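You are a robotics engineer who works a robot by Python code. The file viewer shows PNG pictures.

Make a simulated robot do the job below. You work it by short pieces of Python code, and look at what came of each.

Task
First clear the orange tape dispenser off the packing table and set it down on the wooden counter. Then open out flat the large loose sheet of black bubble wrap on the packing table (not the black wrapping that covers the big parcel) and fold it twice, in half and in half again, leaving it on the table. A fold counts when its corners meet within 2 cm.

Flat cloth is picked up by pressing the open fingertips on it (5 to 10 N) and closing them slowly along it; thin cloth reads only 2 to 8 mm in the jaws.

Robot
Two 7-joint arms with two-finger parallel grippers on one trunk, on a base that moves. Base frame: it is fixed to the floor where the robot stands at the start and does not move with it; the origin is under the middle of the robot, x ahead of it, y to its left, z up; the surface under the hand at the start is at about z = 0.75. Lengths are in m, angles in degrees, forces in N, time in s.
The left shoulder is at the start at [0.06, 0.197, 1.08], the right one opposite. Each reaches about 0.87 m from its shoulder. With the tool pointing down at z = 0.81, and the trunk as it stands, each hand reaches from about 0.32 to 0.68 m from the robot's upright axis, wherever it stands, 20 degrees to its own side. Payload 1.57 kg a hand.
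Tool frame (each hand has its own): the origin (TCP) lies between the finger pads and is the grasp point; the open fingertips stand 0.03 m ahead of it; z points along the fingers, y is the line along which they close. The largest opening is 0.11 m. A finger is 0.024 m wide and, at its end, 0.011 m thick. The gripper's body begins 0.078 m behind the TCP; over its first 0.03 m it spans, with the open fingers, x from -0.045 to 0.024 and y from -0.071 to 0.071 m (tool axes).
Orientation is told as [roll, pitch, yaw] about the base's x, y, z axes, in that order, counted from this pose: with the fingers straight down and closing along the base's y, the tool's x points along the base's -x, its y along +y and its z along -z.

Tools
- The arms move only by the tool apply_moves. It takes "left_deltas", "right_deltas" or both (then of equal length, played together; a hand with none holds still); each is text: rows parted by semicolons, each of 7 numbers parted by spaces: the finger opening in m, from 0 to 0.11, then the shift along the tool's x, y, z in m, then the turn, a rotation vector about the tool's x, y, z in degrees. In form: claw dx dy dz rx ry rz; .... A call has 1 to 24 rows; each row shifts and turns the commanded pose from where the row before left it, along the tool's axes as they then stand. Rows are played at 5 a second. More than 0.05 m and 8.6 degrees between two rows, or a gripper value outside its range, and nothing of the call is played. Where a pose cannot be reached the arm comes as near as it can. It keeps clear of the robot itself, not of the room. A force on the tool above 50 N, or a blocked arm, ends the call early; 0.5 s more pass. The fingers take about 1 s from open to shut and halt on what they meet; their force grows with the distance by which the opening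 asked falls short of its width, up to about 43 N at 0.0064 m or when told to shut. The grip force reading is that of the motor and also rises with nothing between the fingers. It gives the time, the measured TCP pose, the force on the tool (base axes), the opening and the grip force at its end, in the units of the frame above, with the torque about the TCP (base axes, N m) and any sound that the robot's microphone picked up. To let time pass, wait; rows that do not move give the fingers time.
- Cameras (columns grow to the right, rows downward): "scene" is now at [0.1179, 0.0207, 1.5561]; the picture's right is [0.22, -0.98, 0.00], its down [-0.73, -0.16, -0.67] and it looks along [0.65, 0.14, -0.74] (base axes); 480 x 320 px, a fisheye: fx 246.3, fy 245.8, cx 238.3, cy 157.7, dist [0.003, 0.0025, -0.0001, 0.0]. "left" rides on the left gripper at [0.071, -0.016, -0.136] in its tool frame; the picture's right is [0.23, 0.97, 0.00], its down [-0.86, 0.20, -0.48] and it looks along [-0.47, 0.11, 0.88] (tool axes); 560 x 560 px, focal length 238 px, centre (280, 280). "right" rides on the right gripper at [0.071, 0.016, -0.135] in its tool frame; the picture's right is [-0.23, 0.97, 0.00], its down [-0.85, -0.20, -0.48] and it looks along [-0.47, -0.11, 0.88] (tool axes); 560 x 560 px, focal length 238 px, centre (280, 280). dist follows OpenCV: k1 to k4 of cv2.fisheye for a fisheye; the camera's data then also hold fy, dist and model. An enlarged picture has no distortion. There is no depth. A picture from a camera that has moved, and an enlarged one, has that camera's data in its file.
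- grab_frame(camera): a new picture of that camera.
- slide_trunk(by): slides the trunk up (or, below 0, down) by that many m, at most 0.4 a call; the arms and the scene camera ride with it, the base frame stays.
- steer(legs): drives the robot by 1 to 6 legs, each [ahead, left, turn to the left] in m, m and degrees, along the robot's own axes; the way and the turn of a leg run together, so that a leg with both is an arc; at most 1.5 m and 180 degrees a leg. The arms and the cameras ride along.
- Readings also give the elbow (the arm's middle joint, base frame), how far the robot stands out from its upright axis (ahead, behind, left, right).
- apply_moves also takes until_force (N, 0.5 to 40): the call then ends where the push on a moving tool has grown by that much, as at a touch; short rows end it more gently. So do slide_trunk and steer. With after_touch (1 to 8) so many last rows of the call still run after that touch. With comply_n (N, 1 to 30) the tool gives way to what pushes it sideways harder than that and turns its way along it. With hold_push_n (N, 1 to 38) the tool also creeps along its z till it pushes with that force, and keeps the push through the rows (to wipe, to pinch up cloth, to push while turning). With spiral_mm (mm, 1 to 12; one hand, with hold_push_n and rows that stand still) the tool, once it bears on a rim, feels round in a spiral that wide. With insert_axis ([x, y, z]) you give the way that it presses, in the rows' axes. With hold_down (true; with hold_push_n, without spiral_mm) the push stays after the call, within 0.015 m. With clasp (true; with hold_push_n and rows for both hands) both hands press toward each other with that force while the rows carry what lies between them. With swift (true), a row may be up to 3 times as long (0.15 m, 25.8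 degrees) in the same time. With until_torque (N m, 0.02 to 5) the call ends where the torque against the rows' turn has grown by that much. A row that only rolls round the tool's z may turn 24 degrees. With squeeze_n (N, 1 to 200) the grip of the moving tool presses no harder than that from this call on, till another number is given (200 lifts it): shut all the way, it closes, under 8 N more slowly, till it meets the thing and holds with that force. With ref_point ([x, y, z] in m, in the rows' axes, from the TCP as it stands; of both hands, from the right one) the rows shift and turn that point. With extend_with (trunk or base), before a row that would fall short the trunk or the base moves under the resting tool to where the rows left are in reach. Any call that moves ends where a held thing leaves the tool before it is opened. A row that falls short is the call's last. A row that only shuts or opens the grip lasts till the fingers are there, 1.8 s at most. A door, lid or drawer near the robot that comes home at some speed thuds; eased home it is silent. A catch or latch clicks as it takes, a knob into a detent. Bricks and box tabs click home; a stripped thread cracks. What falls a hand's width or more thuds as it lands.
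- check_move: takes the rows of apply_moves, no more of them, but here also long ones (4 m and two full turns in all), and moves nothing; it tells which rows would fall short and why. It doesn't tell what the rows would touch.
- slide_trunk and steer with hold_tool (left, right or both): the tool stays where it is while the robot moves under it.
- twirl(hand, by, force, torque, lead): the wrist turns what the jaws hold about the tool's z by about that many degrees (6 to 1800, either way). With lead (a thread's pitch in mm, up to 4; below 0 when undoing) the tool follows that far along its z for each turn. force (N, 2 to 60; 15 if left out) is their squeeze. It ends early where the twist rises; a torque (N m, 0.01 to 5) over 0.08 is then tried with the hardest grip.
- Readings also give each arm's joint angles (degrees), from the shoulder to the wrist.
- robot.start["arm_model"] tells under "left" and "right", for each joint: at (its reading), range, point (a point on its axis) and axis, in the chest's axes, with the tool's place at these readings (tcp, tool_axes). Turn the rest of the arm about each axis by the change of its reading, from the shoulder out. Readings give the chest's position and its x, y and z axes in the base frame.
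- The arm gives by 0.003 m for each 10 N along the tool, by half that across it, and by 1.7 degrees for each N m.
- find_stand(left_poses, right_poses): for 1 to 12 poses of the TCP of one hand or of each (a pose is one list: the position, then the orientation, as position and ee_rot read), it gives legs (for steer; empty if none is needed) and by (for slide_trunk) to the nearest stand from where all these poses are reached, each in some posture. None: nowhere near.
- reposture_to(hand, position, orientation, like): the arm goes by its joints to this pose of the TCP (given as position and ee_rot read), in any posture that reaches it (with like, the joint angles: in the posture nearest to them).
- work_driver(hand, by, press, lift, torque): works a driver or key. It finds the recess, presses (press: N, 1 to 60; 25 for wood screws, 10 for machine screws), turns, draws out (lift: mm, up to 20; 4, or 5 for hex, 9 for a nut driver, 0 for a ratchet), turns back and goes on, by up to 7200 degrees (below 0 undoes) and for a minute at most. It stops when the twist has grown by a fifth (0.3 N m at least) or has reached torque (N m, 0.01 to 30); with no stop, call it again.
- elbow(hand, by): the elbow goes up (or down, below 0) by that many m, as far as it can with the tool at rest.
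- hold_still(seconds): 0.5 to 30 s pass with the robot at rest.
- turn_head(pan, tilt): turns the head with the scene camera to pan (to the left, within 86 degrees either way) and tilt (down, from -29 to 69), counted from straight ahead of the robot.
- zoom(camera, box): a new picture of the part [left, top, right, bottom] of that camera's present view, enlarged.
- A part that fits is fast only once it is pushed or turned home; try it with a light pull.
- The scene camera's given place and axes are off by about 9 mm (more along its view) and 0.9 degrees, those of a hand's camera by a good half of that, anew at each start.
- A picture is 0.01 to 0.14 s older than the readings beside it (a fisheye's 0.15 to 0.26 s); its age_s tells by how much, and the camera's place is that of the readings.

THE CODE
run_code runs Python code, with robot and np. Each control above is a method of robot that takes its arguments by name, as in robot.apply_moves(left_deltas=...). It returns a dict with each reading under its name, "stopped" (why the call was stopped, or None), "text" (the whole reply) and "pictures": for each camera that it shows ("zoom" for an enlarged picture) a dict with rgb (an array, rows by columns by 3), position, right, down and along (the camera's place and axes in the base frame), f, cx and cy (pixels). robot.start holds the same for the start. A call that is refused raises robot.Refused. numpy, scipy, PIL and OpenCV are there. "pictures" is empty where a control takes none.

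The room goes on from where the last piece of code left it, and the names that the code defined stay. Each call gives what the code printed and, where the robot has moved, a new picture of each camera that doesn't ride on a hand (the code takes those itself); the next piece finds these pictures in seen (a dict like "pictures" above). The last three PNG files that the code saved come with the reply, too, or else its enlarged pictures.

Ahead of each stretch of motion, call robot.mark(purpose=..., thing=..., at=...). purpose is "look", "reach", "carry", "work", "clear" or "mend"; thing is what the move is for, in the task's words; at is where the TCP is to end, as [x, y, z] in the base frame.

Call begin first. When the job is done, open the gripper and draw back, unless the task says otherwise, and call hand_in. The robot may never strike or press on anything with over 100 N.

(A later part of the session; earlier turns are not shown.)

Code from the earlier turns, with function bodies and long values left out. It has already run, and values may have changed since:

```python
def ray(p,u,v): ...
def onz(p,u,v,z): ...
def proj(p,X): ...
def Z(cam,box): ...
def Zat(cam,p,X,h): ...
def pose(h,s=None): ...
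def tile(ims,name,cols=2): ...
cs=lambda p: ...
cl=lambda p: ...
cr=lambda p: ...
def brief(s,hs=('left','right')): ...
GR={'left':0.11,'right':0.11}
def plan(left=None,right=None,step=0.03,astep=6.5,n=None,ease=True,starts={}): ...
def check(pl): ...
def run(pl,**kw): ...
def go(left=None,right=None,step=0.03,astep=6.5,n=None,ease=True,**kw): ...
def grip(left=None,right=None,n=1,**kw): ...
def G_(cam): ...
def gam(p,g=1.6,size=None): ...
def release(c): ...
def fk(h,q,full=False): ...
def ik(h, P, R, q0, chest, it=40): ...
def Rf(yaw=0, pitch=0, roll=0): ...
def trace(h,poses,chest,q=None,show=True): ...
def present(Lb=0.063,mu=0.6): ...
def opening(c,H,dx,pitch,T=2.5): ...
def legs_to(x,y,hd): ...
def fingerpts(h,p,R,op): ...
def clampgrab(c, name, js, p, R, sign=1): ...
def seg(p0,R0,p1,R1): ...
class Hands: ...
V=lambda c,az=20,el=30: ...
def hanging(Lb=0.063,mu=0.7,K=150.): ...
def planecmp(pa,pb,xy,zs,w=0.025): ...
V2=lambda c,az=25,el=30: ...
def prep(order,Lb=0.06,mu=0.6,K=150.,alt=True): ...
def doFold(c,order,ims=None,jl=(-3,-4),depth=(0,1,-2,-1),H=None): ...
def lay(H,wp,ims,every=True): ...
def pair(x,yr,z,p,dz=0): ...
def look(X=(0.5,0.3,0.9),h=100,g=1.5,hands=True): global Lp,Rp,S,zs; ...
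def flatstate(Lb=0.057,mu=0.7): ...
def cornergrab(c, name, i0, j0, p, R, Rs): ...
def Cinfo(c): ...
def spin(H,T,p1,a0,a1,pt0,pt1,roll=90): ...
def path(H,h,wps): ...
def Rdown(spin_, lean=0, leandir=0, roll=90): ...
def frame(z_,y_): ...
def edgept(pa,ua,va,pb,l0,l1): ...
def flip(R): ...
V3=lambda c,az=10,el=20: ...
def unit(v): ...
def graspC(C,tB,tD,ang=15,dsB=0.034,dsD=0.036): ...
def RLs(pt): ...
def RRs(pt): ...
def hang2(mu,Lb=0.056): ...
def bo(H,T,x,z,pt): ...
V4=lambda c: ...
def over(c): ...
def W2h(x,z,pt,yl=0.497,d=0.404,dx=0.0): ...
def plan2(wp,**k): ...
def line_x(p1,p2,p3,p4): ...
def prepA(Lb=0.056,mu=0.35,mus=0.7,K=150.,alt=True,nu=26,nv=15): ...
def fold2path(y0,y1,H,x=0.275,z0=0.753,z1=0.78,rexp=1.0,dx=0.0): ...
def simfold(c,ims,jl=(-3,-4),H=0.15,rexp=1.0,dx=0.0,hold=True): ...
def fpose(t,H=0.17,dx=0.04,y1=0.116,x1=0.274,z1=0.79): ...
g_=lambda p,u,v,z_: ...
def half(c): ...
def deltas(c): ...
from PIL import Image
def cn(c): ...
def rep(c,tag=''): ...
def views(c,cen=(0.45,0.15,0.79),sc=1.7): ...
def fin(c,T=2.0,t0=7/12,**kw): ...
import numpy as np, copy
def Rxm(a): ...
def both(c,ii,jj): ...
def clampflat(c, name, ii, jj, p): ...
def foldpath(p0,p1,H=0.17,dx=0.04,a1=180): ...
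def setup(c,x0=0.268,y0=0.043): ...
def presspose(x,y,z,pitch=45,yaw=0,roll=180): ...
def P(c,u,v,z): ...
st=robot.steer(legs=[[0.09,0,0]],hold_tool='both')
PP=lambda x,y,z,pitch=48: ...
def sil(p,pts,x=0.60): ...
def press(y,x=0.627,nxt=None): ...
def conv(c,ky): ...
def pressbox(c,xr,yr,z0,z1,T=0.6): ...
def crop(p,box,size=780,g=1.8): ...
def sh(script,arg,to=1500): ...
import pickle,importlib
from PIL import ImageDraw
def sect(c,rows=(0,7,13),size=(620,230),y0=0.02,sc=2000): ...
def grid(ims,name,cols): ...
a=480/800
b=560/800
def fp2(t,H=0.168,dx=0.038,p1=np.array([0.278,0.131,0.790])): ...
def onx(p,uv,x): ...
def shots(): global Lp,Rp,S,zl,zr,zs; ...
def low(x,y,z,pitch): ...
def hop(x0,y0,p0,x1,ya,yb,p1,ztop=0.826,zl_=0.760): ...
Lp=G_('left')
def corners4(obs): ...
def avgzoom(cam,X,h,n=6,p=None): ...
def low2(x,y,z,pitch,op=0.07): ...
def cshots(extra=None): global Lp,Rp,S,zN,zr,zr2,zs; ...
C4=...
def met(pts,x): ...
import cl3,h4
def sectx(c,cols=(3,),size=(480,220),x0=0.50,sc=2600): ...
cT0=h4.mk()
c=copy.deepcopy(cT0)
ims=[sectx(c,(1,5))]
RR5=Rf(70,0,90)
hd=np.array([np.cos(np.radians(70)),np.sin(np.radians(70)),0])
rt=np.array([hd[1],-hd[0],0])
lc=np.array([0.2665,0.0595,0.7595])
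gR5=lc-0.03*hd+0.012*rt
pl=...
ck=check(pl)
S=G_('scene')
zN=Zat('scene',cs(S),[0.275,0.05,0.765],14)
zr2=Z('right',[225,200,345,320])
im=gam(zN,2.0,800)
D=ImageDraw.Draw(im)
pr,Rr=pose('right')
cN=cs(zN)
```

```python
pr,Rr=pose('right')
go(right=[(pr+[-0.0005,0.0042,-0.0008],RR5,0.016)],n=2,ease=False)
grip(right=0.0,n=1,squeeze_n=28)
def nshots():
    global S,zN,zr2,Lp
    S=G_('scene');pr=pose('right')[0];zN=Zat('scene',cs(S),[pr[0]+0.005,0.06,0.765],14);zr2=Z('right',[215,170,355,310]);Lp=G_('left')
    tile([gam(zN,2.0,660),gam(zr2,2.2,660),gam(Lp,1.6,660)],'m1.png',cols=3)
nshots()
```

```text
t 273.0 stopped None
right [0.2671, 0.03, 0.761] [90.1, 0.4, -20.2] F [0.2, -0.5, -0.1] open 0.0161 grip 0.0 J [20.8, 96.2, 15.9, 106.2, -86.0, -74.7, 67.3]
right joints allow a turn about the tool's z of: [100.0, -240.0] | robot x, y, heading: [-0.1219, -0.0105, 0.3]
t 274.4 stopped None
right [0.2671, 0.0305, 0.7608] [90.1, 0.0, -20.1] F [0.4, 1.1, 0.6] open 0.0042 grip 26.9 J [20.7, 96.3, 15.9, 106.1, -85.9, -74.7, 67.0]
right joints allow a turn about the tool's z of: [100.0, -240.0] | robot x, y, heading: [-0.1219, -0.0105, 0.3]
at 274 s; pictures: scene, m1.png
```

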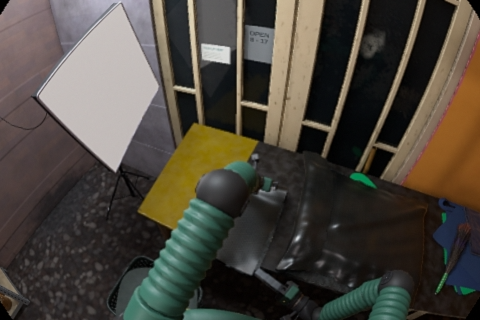

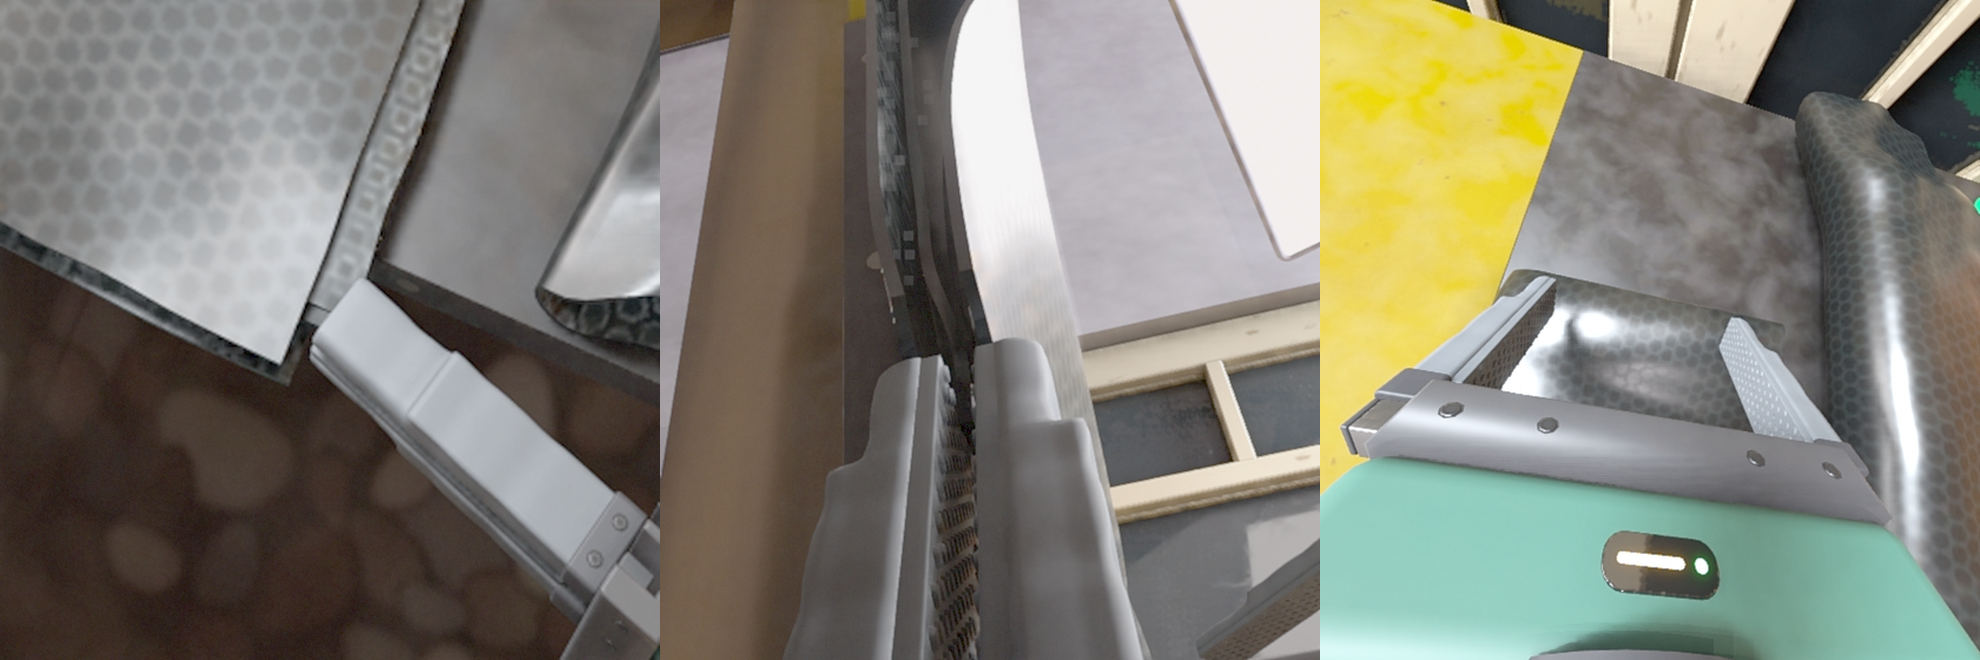

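```python
go(left=[low2(0.621,0.162,0.763,48,0.11)],step=0.01,ease=False,until_force=4)
nshots();im_a=Image.open('m1.png').copy()
pr,Rr=pose('right')
go(right=[(pr+[-0.018,-0.0005,0],RR5,0.0)],n=6,ease=False,until_force=12)
brief(st)
nshots();im_b=Image.open('m1.png').copy()
grid([im_a,im_b],'m1.png',1)
```

```text
t 276.9 stopped None
left [0.6095, 0.1623, 0.7946] [-0.2, 42.4, 180.0] F [-0.3, -0.2, 2.3] open 0.1101 grip 0.1 J [-13.9, 67.8, -16.6, 78.9, 141.7, 10.2, 53.5]
left joints allow a turn about the tool's z of: [60.0, -150.0] | robot x, y, heading: [-0.1219, -0.0105, 0.3]
t 278.5 stopped None
right [0.2493, 0.0285, 0.7603] [90.1, 0.0, -19.9] F [3.1, 1.1, -0.6] open 0.0042 grip 26.3 J [21.3, 96.9, 15.1, 108.4, -86.3, -75.3, 64.2]
right joints allow a turn about the tool's z of: [100.0, -240.0] | robot x, y, heading: [-0.1219, -0.0105, 0.3]
t 278.5 stopped None
left [0.6088, 0.1618, 0.7924] [-0.2, 42.3, 179.9] F [-1.6, 0.0, 3.5] open 0.11 grip 0.1 J [-13.9, 67.7, -16.6, 79.0, 141.7, 10.3, 53.5]
right [0.2493, 0.0285, 0.7603] [90.1, 0.0, -19.9] F [3.1, 1.1, -0.6] open 0.0042 grip 26.3 J [21.3, 96.9, 15.1, 108.4, -86.3, -75.3, 64.2]
right joints allow a turn about the tool's z of: [100.0, -240.0] | robot x, y, heading: [-0.1219, -0.0105, 0.3]
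at 278 s; pictures: scene, m1.png
```

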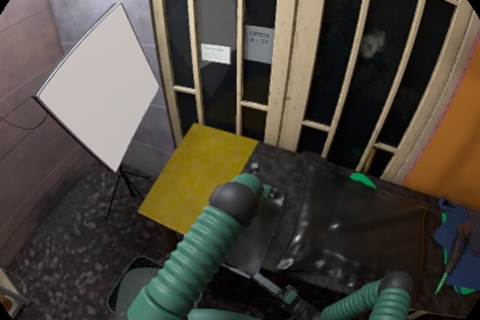

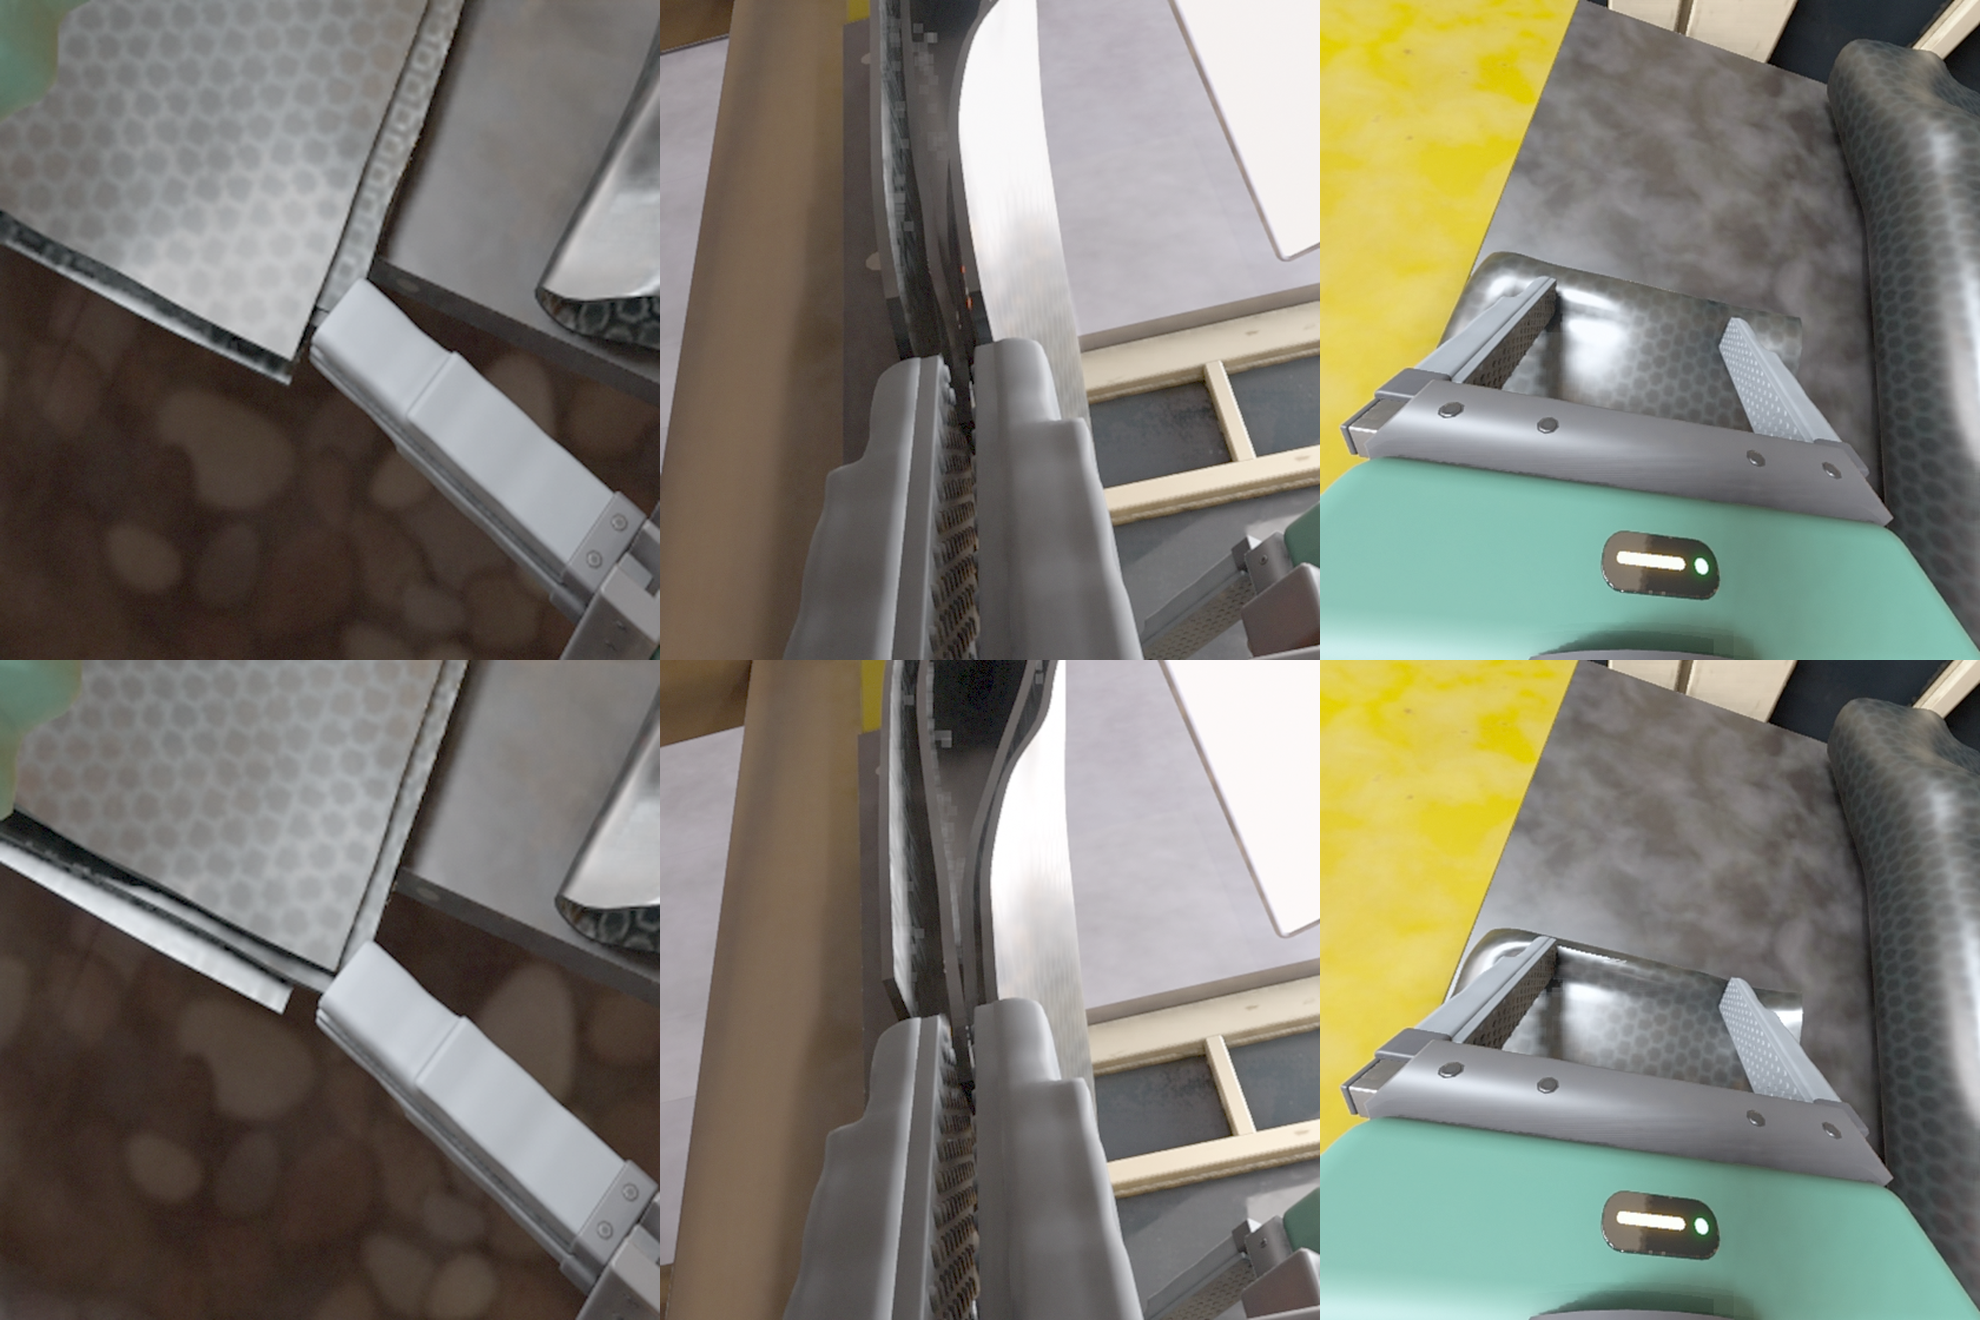

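```python
s6=480/660;h6=560/660
def PP_(c,u,v,z,f=s6): return np.round(onz(c,u*f,v*f,z),4)
cN=cs(zN)
print('A',PP_(cN,283,352,0.752),'D',PP_(cN,335,313,0.766),'L2 near',PP_(cN,300,320,0.758),'L3 near',PP_(cN,305,308,0.762))
print('L1 near left',PP_(cN,5,205,0.752),'L4 near left',PP_(cN,20,152,0.767))
for uv in [(1505-1320,270),(1640-1320,298),(1800-1320,333)]: print('far edge',PP_(cl(Lp),*uv,0.77,h6))
zr3=Z('right',[215,60,375,220]);zl=Z('left',[110,190,450,370]);zN2=Zat('scene',cs(S),[0.26,0.11,0.765],24)
tile([gam(zr3,2.3,660),gam(zl,1.8,660),gam(zN2,2.2,660)],'m1.png',cols=3)
```

```text
A [0.2459 0.0719 0.752 ] D [0.2585 0.0598 0.766 ] L2 near [0.2549 0.0697 0.758 ] L3 near [0.2576 0.0692 0.762 ]
L1 near left [0.2534 0.1717 0.752 ] L4 near left [0.2659 0.1714 0.767 ]
far edge [0.6391 0.2534 0.77  ]
far edge [0.64   0.1672 0.77  ]
far edge [0.6398 0.0519 0.77  ]
at 278 s; pictures: m1.png
```

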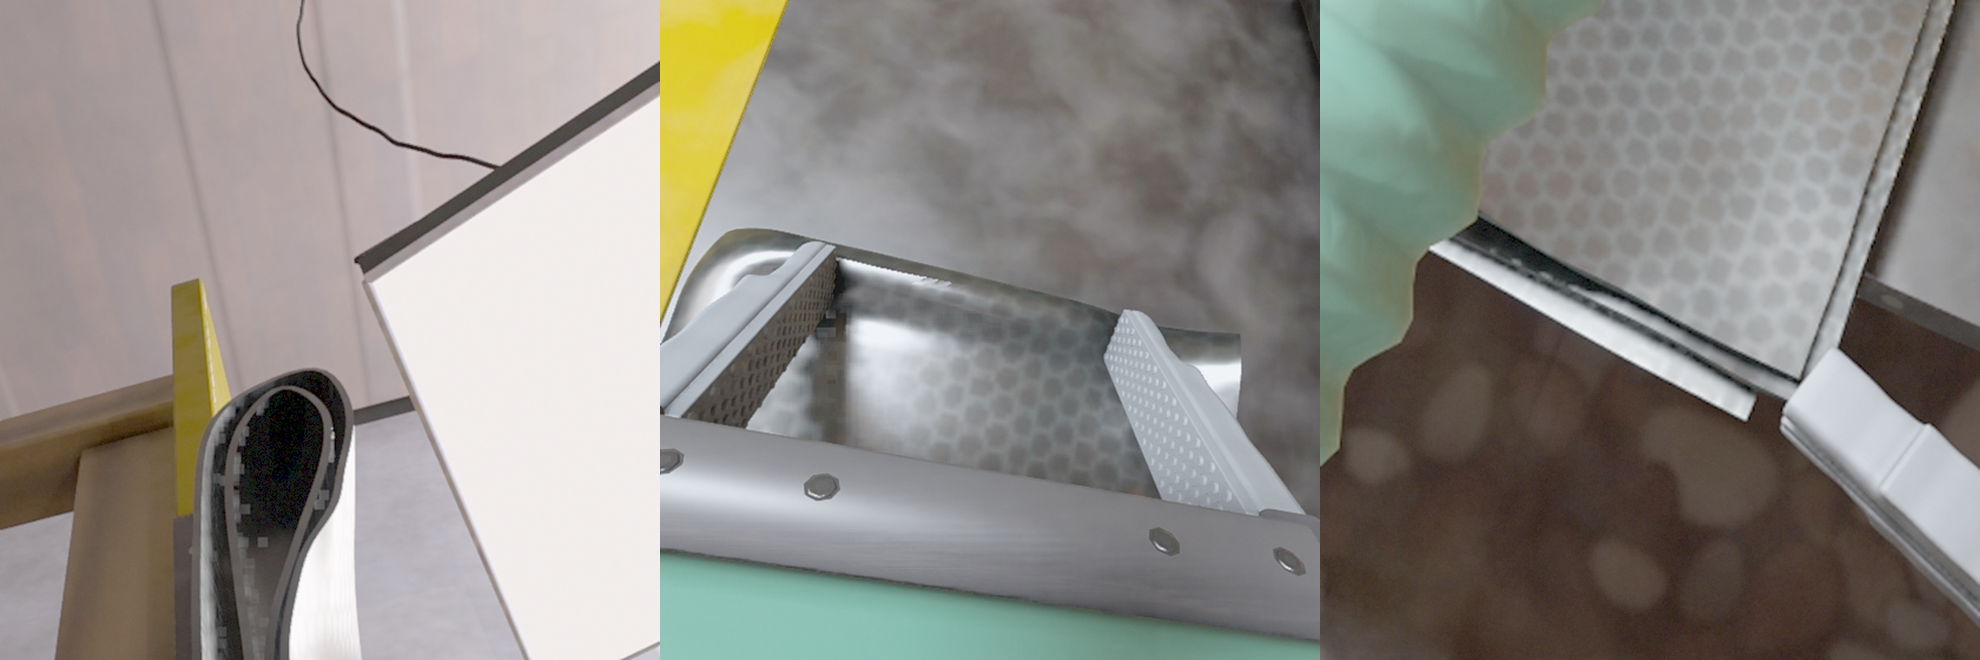

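```python
print(pose('left')); print(pose('right'))
```

```text
(array([0.6088, 0.1618, 0.7924]), array([[ 0.7396,  0.0006,  0.673 ],
       [-0.0013, -1.    ,  0.0023],
       [ 0.673 , -0.0026, -0.7396]]))
(array([0.2493, 0.0285, 0.7603]), array([[-0.9403, -0.0006,  0.3404],
       [ 0.3404, -0.0016,  0.9403],
       [ 0.    ,  1.    ,  0.0017]]))
at 278 s; pictures: none, as the robot has not moved
```

```python
cshots(extra=True)
```

```text
at 278 s; pictures: m1.png
```

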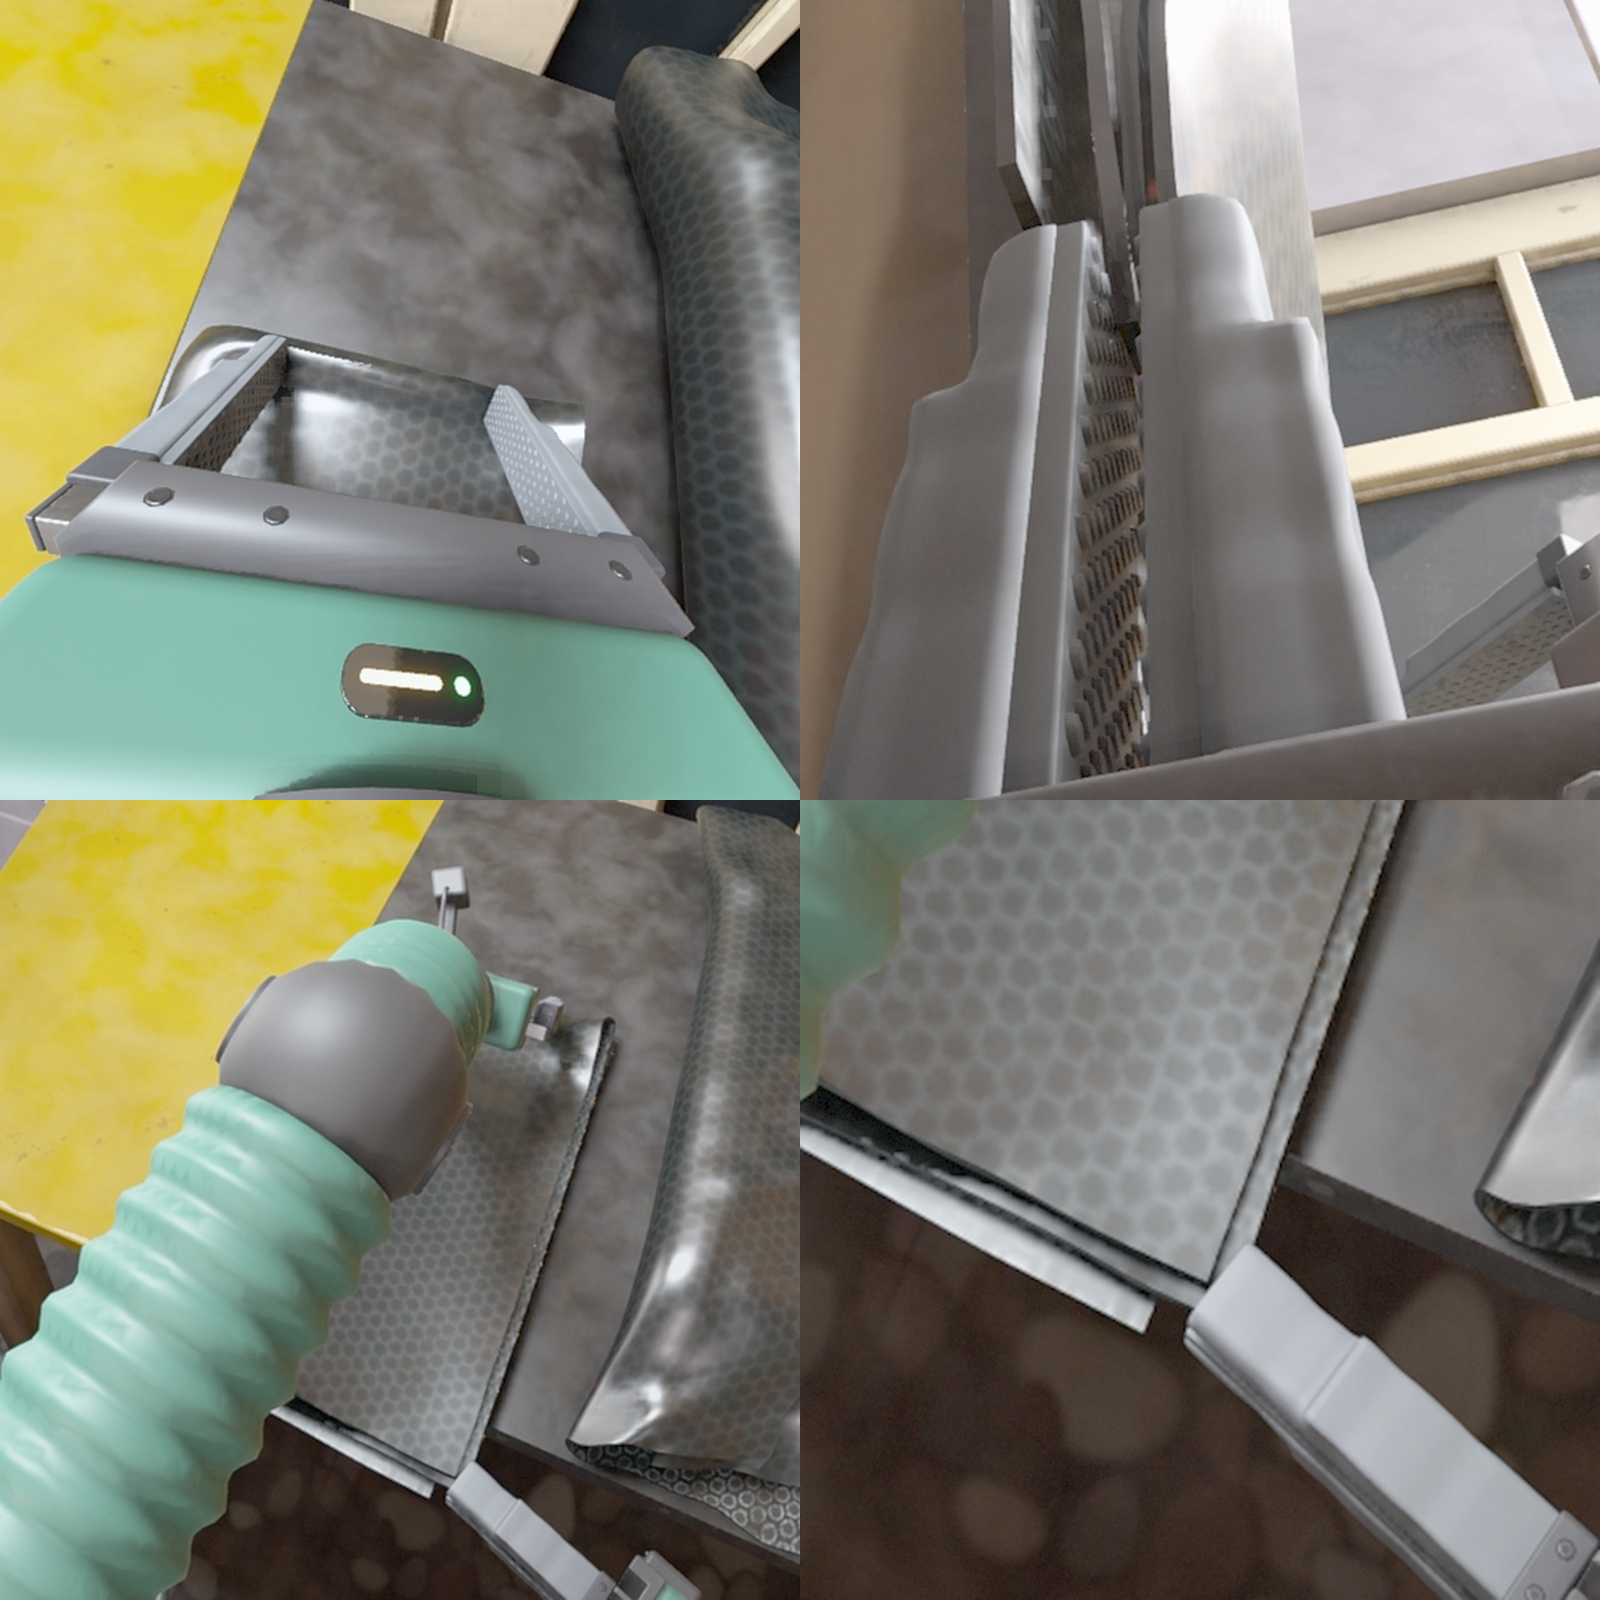

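```python
p,R=pose('right')
tgt=p+np.array([-0.008,0.007,0])
robot.mark(purpose='mend',thing='black bubble wrap sheet',at=[float(v) for v in tgt])
go(right=[(tgt,RR5,GR['right'])],n=5,ease=False,until_force=8)
print(st['left_contact_force'])
nshots()
```

```text
t 280.0 stopped None
right [0.2403, 0.036, 0.7612] [90.1, 0.0, -19.9] F [2.2, 0.4, 0.8] open 0.0042 grip 26.7 J [20.8, 97.7, 15.6, 109.3, -85.5, -75.1, 62.4]
right joints allow a turn about the tool's z of: [110.0, -250.0] | robot x, y, heading: [-0.1219, -0.0105, 0.3]
[-1.1, -0.8, 2.9]
at 280 s; pictures: scene, m1.png
```

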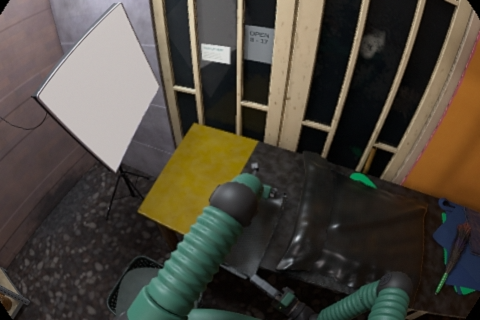

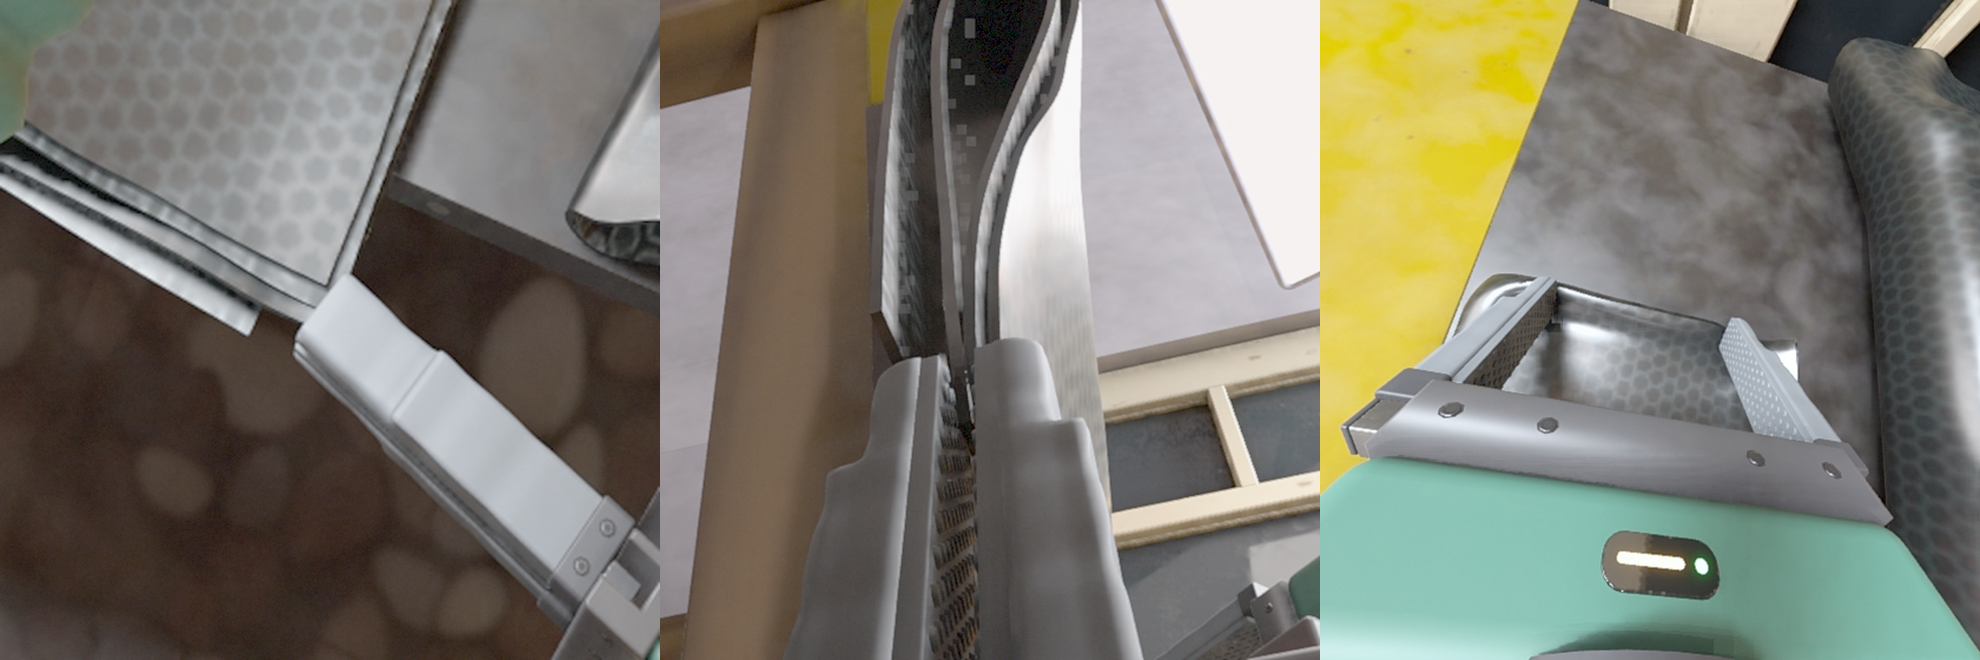

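```python
c=cs(zN)
for k,(u,v,z) in {'A':(250,334,0.751),'A2':(50,216,0.751),'D':(328,286,0.766),'L3':(300,302,0.762),'L2':(296,320,0.758),'L3b':(130,212,0.766),'L2b':(130,236,0.756),'Db':(130,195,0.772),'Rin':(386,170,0.76),'RD':(377,170,0.765)}.items():
    print(k,PP_(c,u,v,z))
print(s6,h6)
zs=Zat('scene',cs(S),[0.30,0.17,0.77],36); zF=Zat('scene',cs(S),[0.62,0.08,0.77],16)
zr=Z('right',[180,60,400,280]); zl=Z('left',[100,200,440,400])
tile([gam(zs,1.9,800),gam(zF,2.0,800),gam(zr,2.1,800),gam(zl,1.8)],'m1.png',cols=2)
```

```text
A [0.2389 0.0839 0.751 ]
A2 [0.2475 0.1567 0.751 ]
D [0.2568 0.065  0.766 ]
L3 [0.2503 0.0718 0.762 ]
L2 [0.2461 0.0714 0.758 ]
L3b [0.2538 0.1311 0.766 ]
L2b [0.2501 0.1296 0.756 ]
Db [0.2567 0.1323 0.772 ]
Rin [0.2991 0.0592 0.76  ]
RD [0.2962 0.0618 0.765 ]
0.7272727272727273 0.8484848484848485
at 280 s; pictures: m1.png
```

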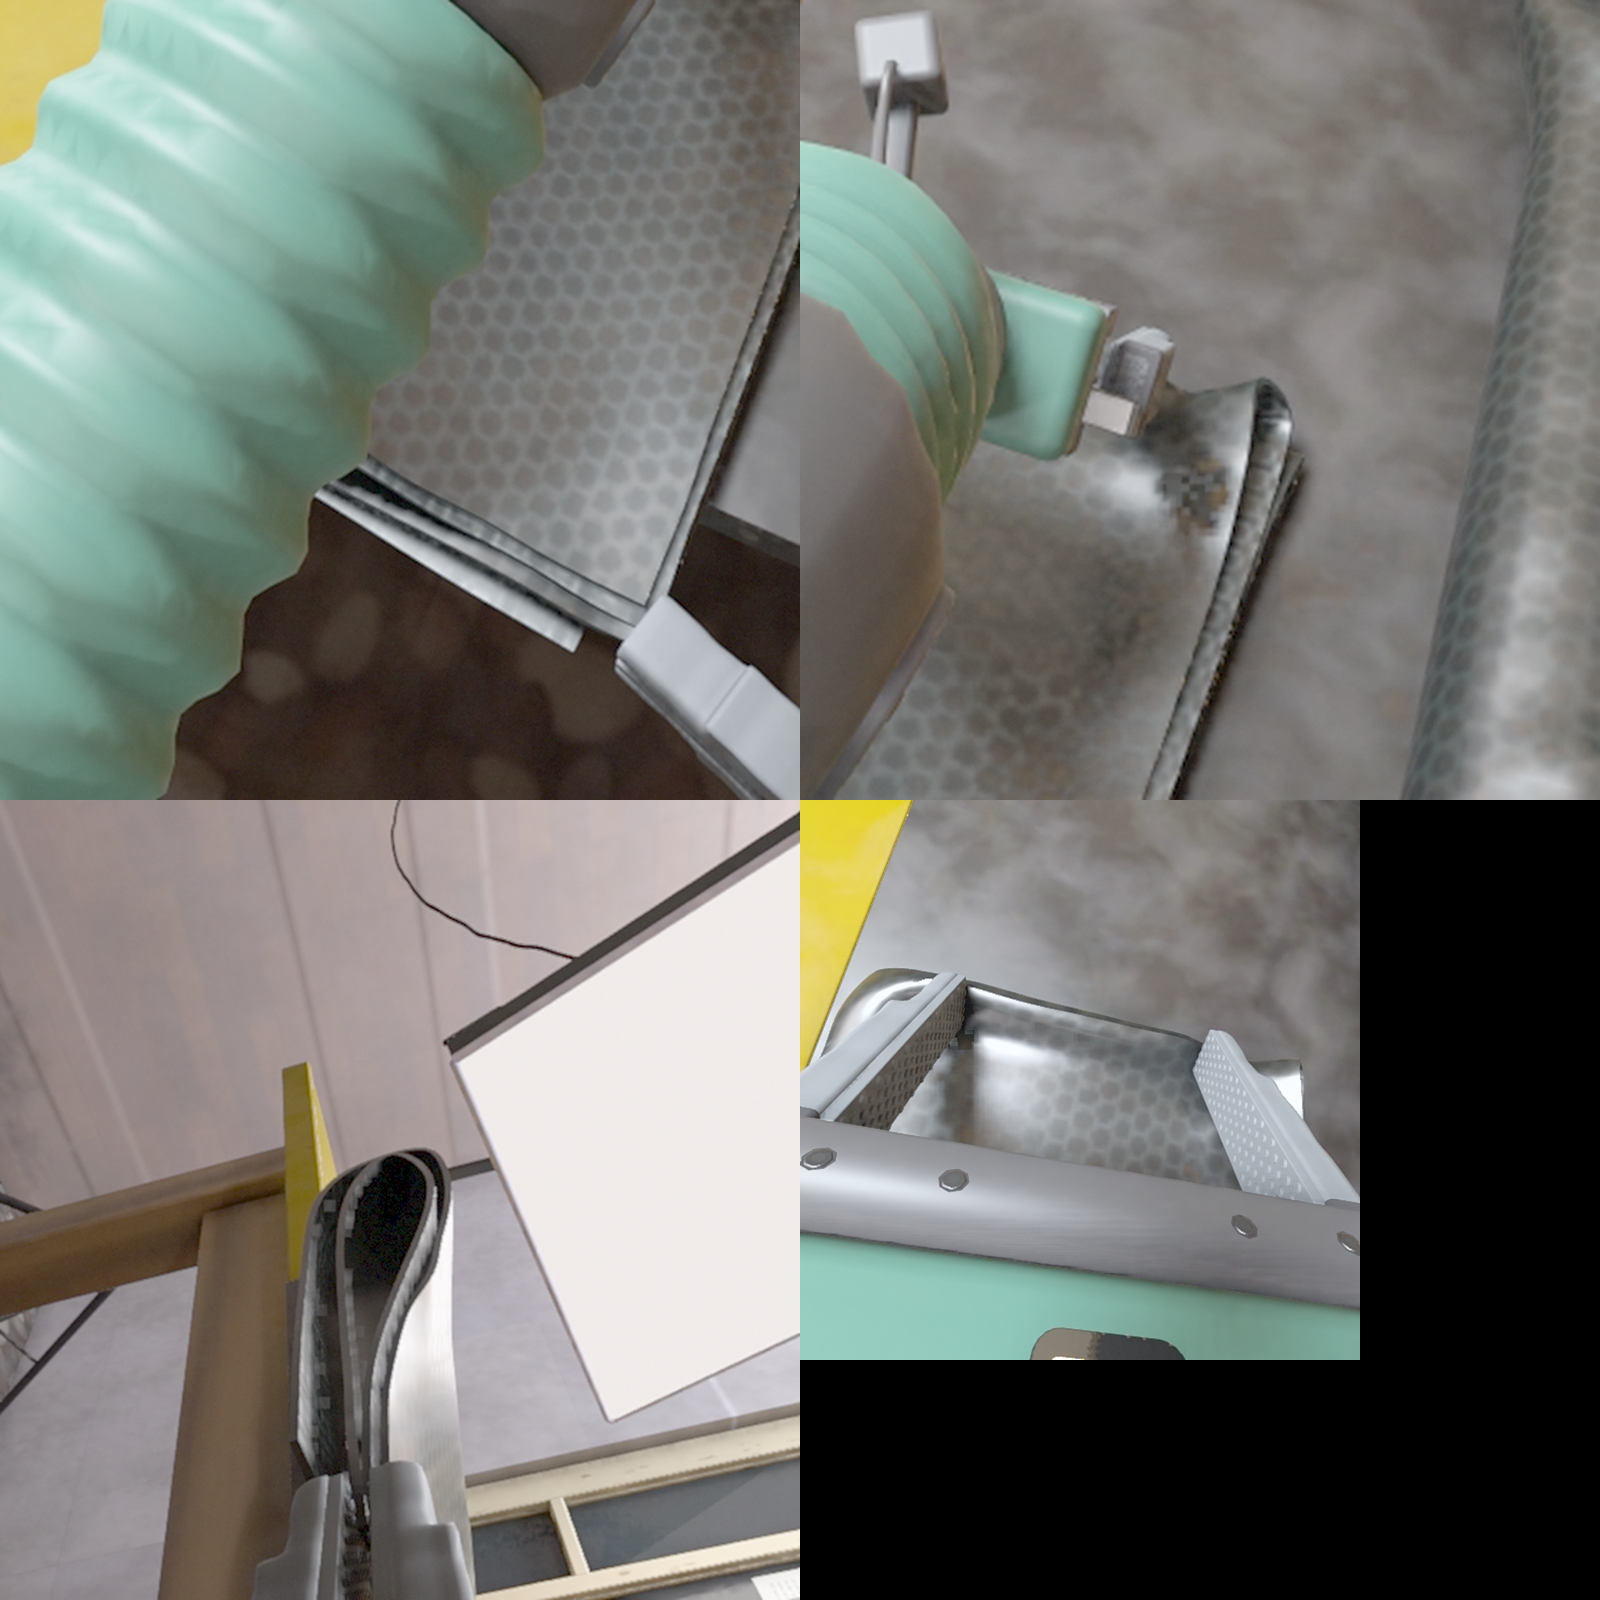

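```python
pl_,Rl=pose('left')
w1=low2(0.620,0.163,0.785,48,0.11)
w2=low2(0.50,0.27,0.84,60,0.08)
pl=plan(left=[w1,w2],step=0.03)
print(check(pl)['text'][:300])
robot.mark(purpose='mend',thing='black bubble wrap sheet',at=[float(v) for v in w2[0]])
run(pl)
nshots()
```

```text
8 rows: every row is in reach
every row is in reach
t 282.2 stopped None
left [0.4966, 0.2726, 0.8721] [0.2, 30.0, 179.8] F [-0.2, -0.3, 0.4] open 0.0803 grip 0.1 J [27.5, 45.2, 21.3, 102.7, 125.1, -8.1, 36.5]
left joints allow a turn about the tool's z of: [220.0, -170.0] | robot x, y, heading: [-0.1219, -0.0105, 0.3]
at 282 s; pictures: scene, m1.png
```

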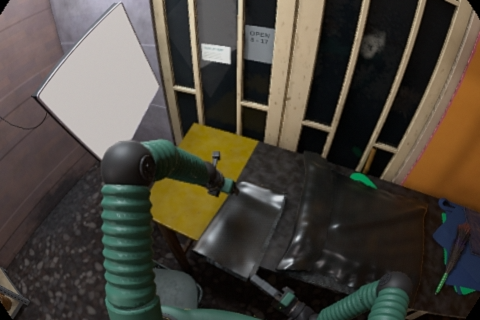

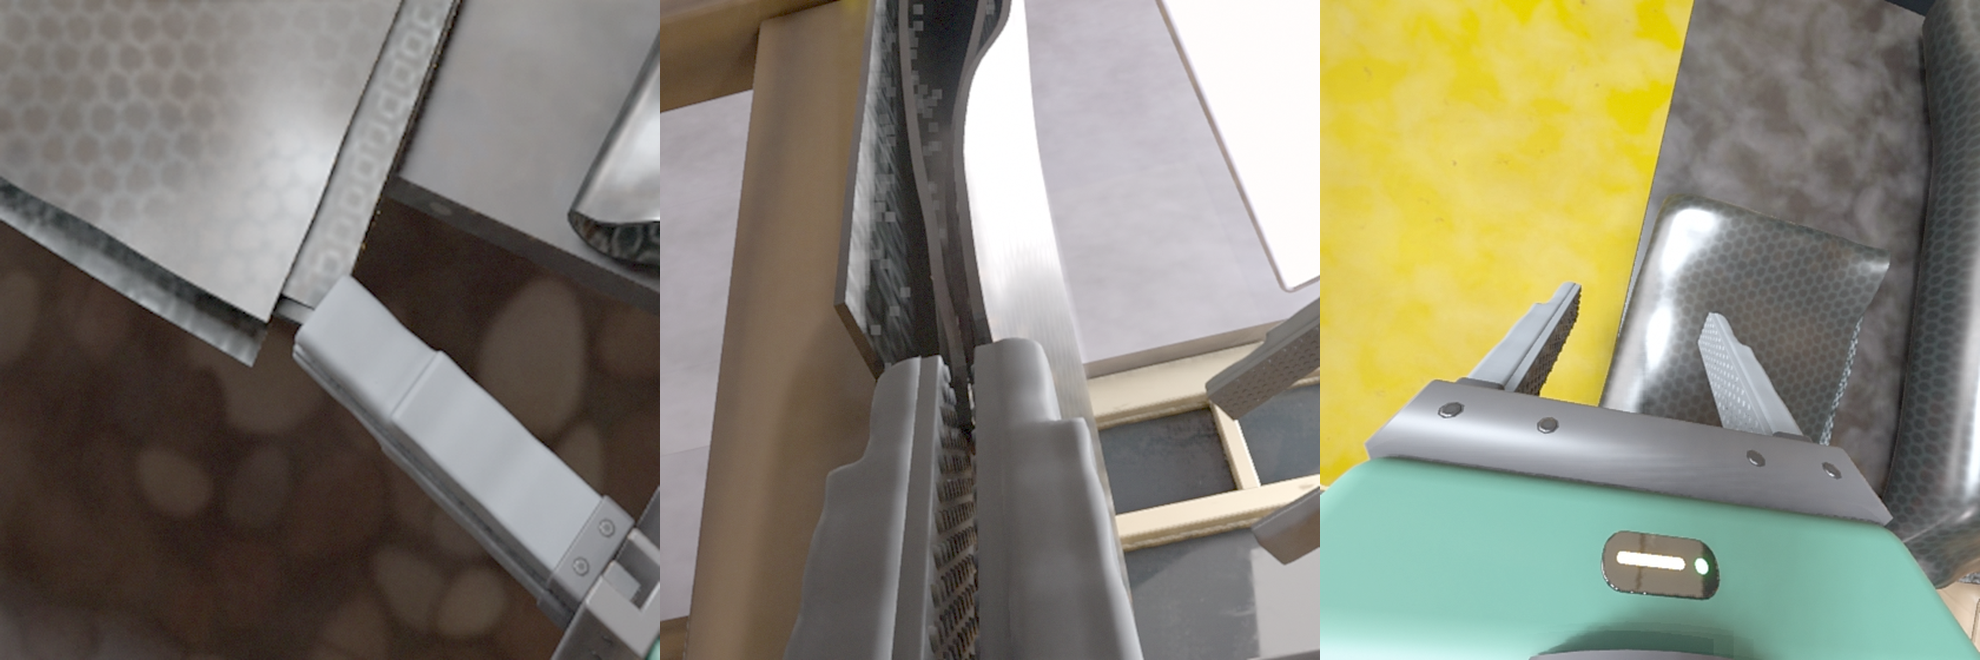

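```python
c=cs(zN)
for k,(u,v,z) in {'A':(251,366,0.745),'D':(270,323,0.767),'L3':(290,296,0.762),'L2':(285,316,0.758),'Rin':(386,170,0.76),'RD':(331,160,0.766)}.items():
    print(k,PP_(c,u,v,z))
zs=Zat('scene',cs(S),[0.30,0.18,0.77],40); zF=Zat('scene',cs(S),[0.60,0.12,0.77],26)
zr=Z('right',[170,60,420,310]); zl=Z('left',[230,140,510,420])
tile([gam(zs,1.9,800),gam(zF,2.0,800),gam(zr,2.1,800),gam(zl,1.8,800)],'m1.png',cols=2)
```

```text
A [0.2321 0.0815 0.745 ]
D [0.2397 0.0788 0.767 ]
L3 [0.2509 0.076  0.762 ]
L2 [0.246  0.0757 0.758 ]
Rin [0.2992 0.0599 0.76  ]
RD [0.2932 0.0773 0.766 ]
at 282 s; pictures: m1.png
```

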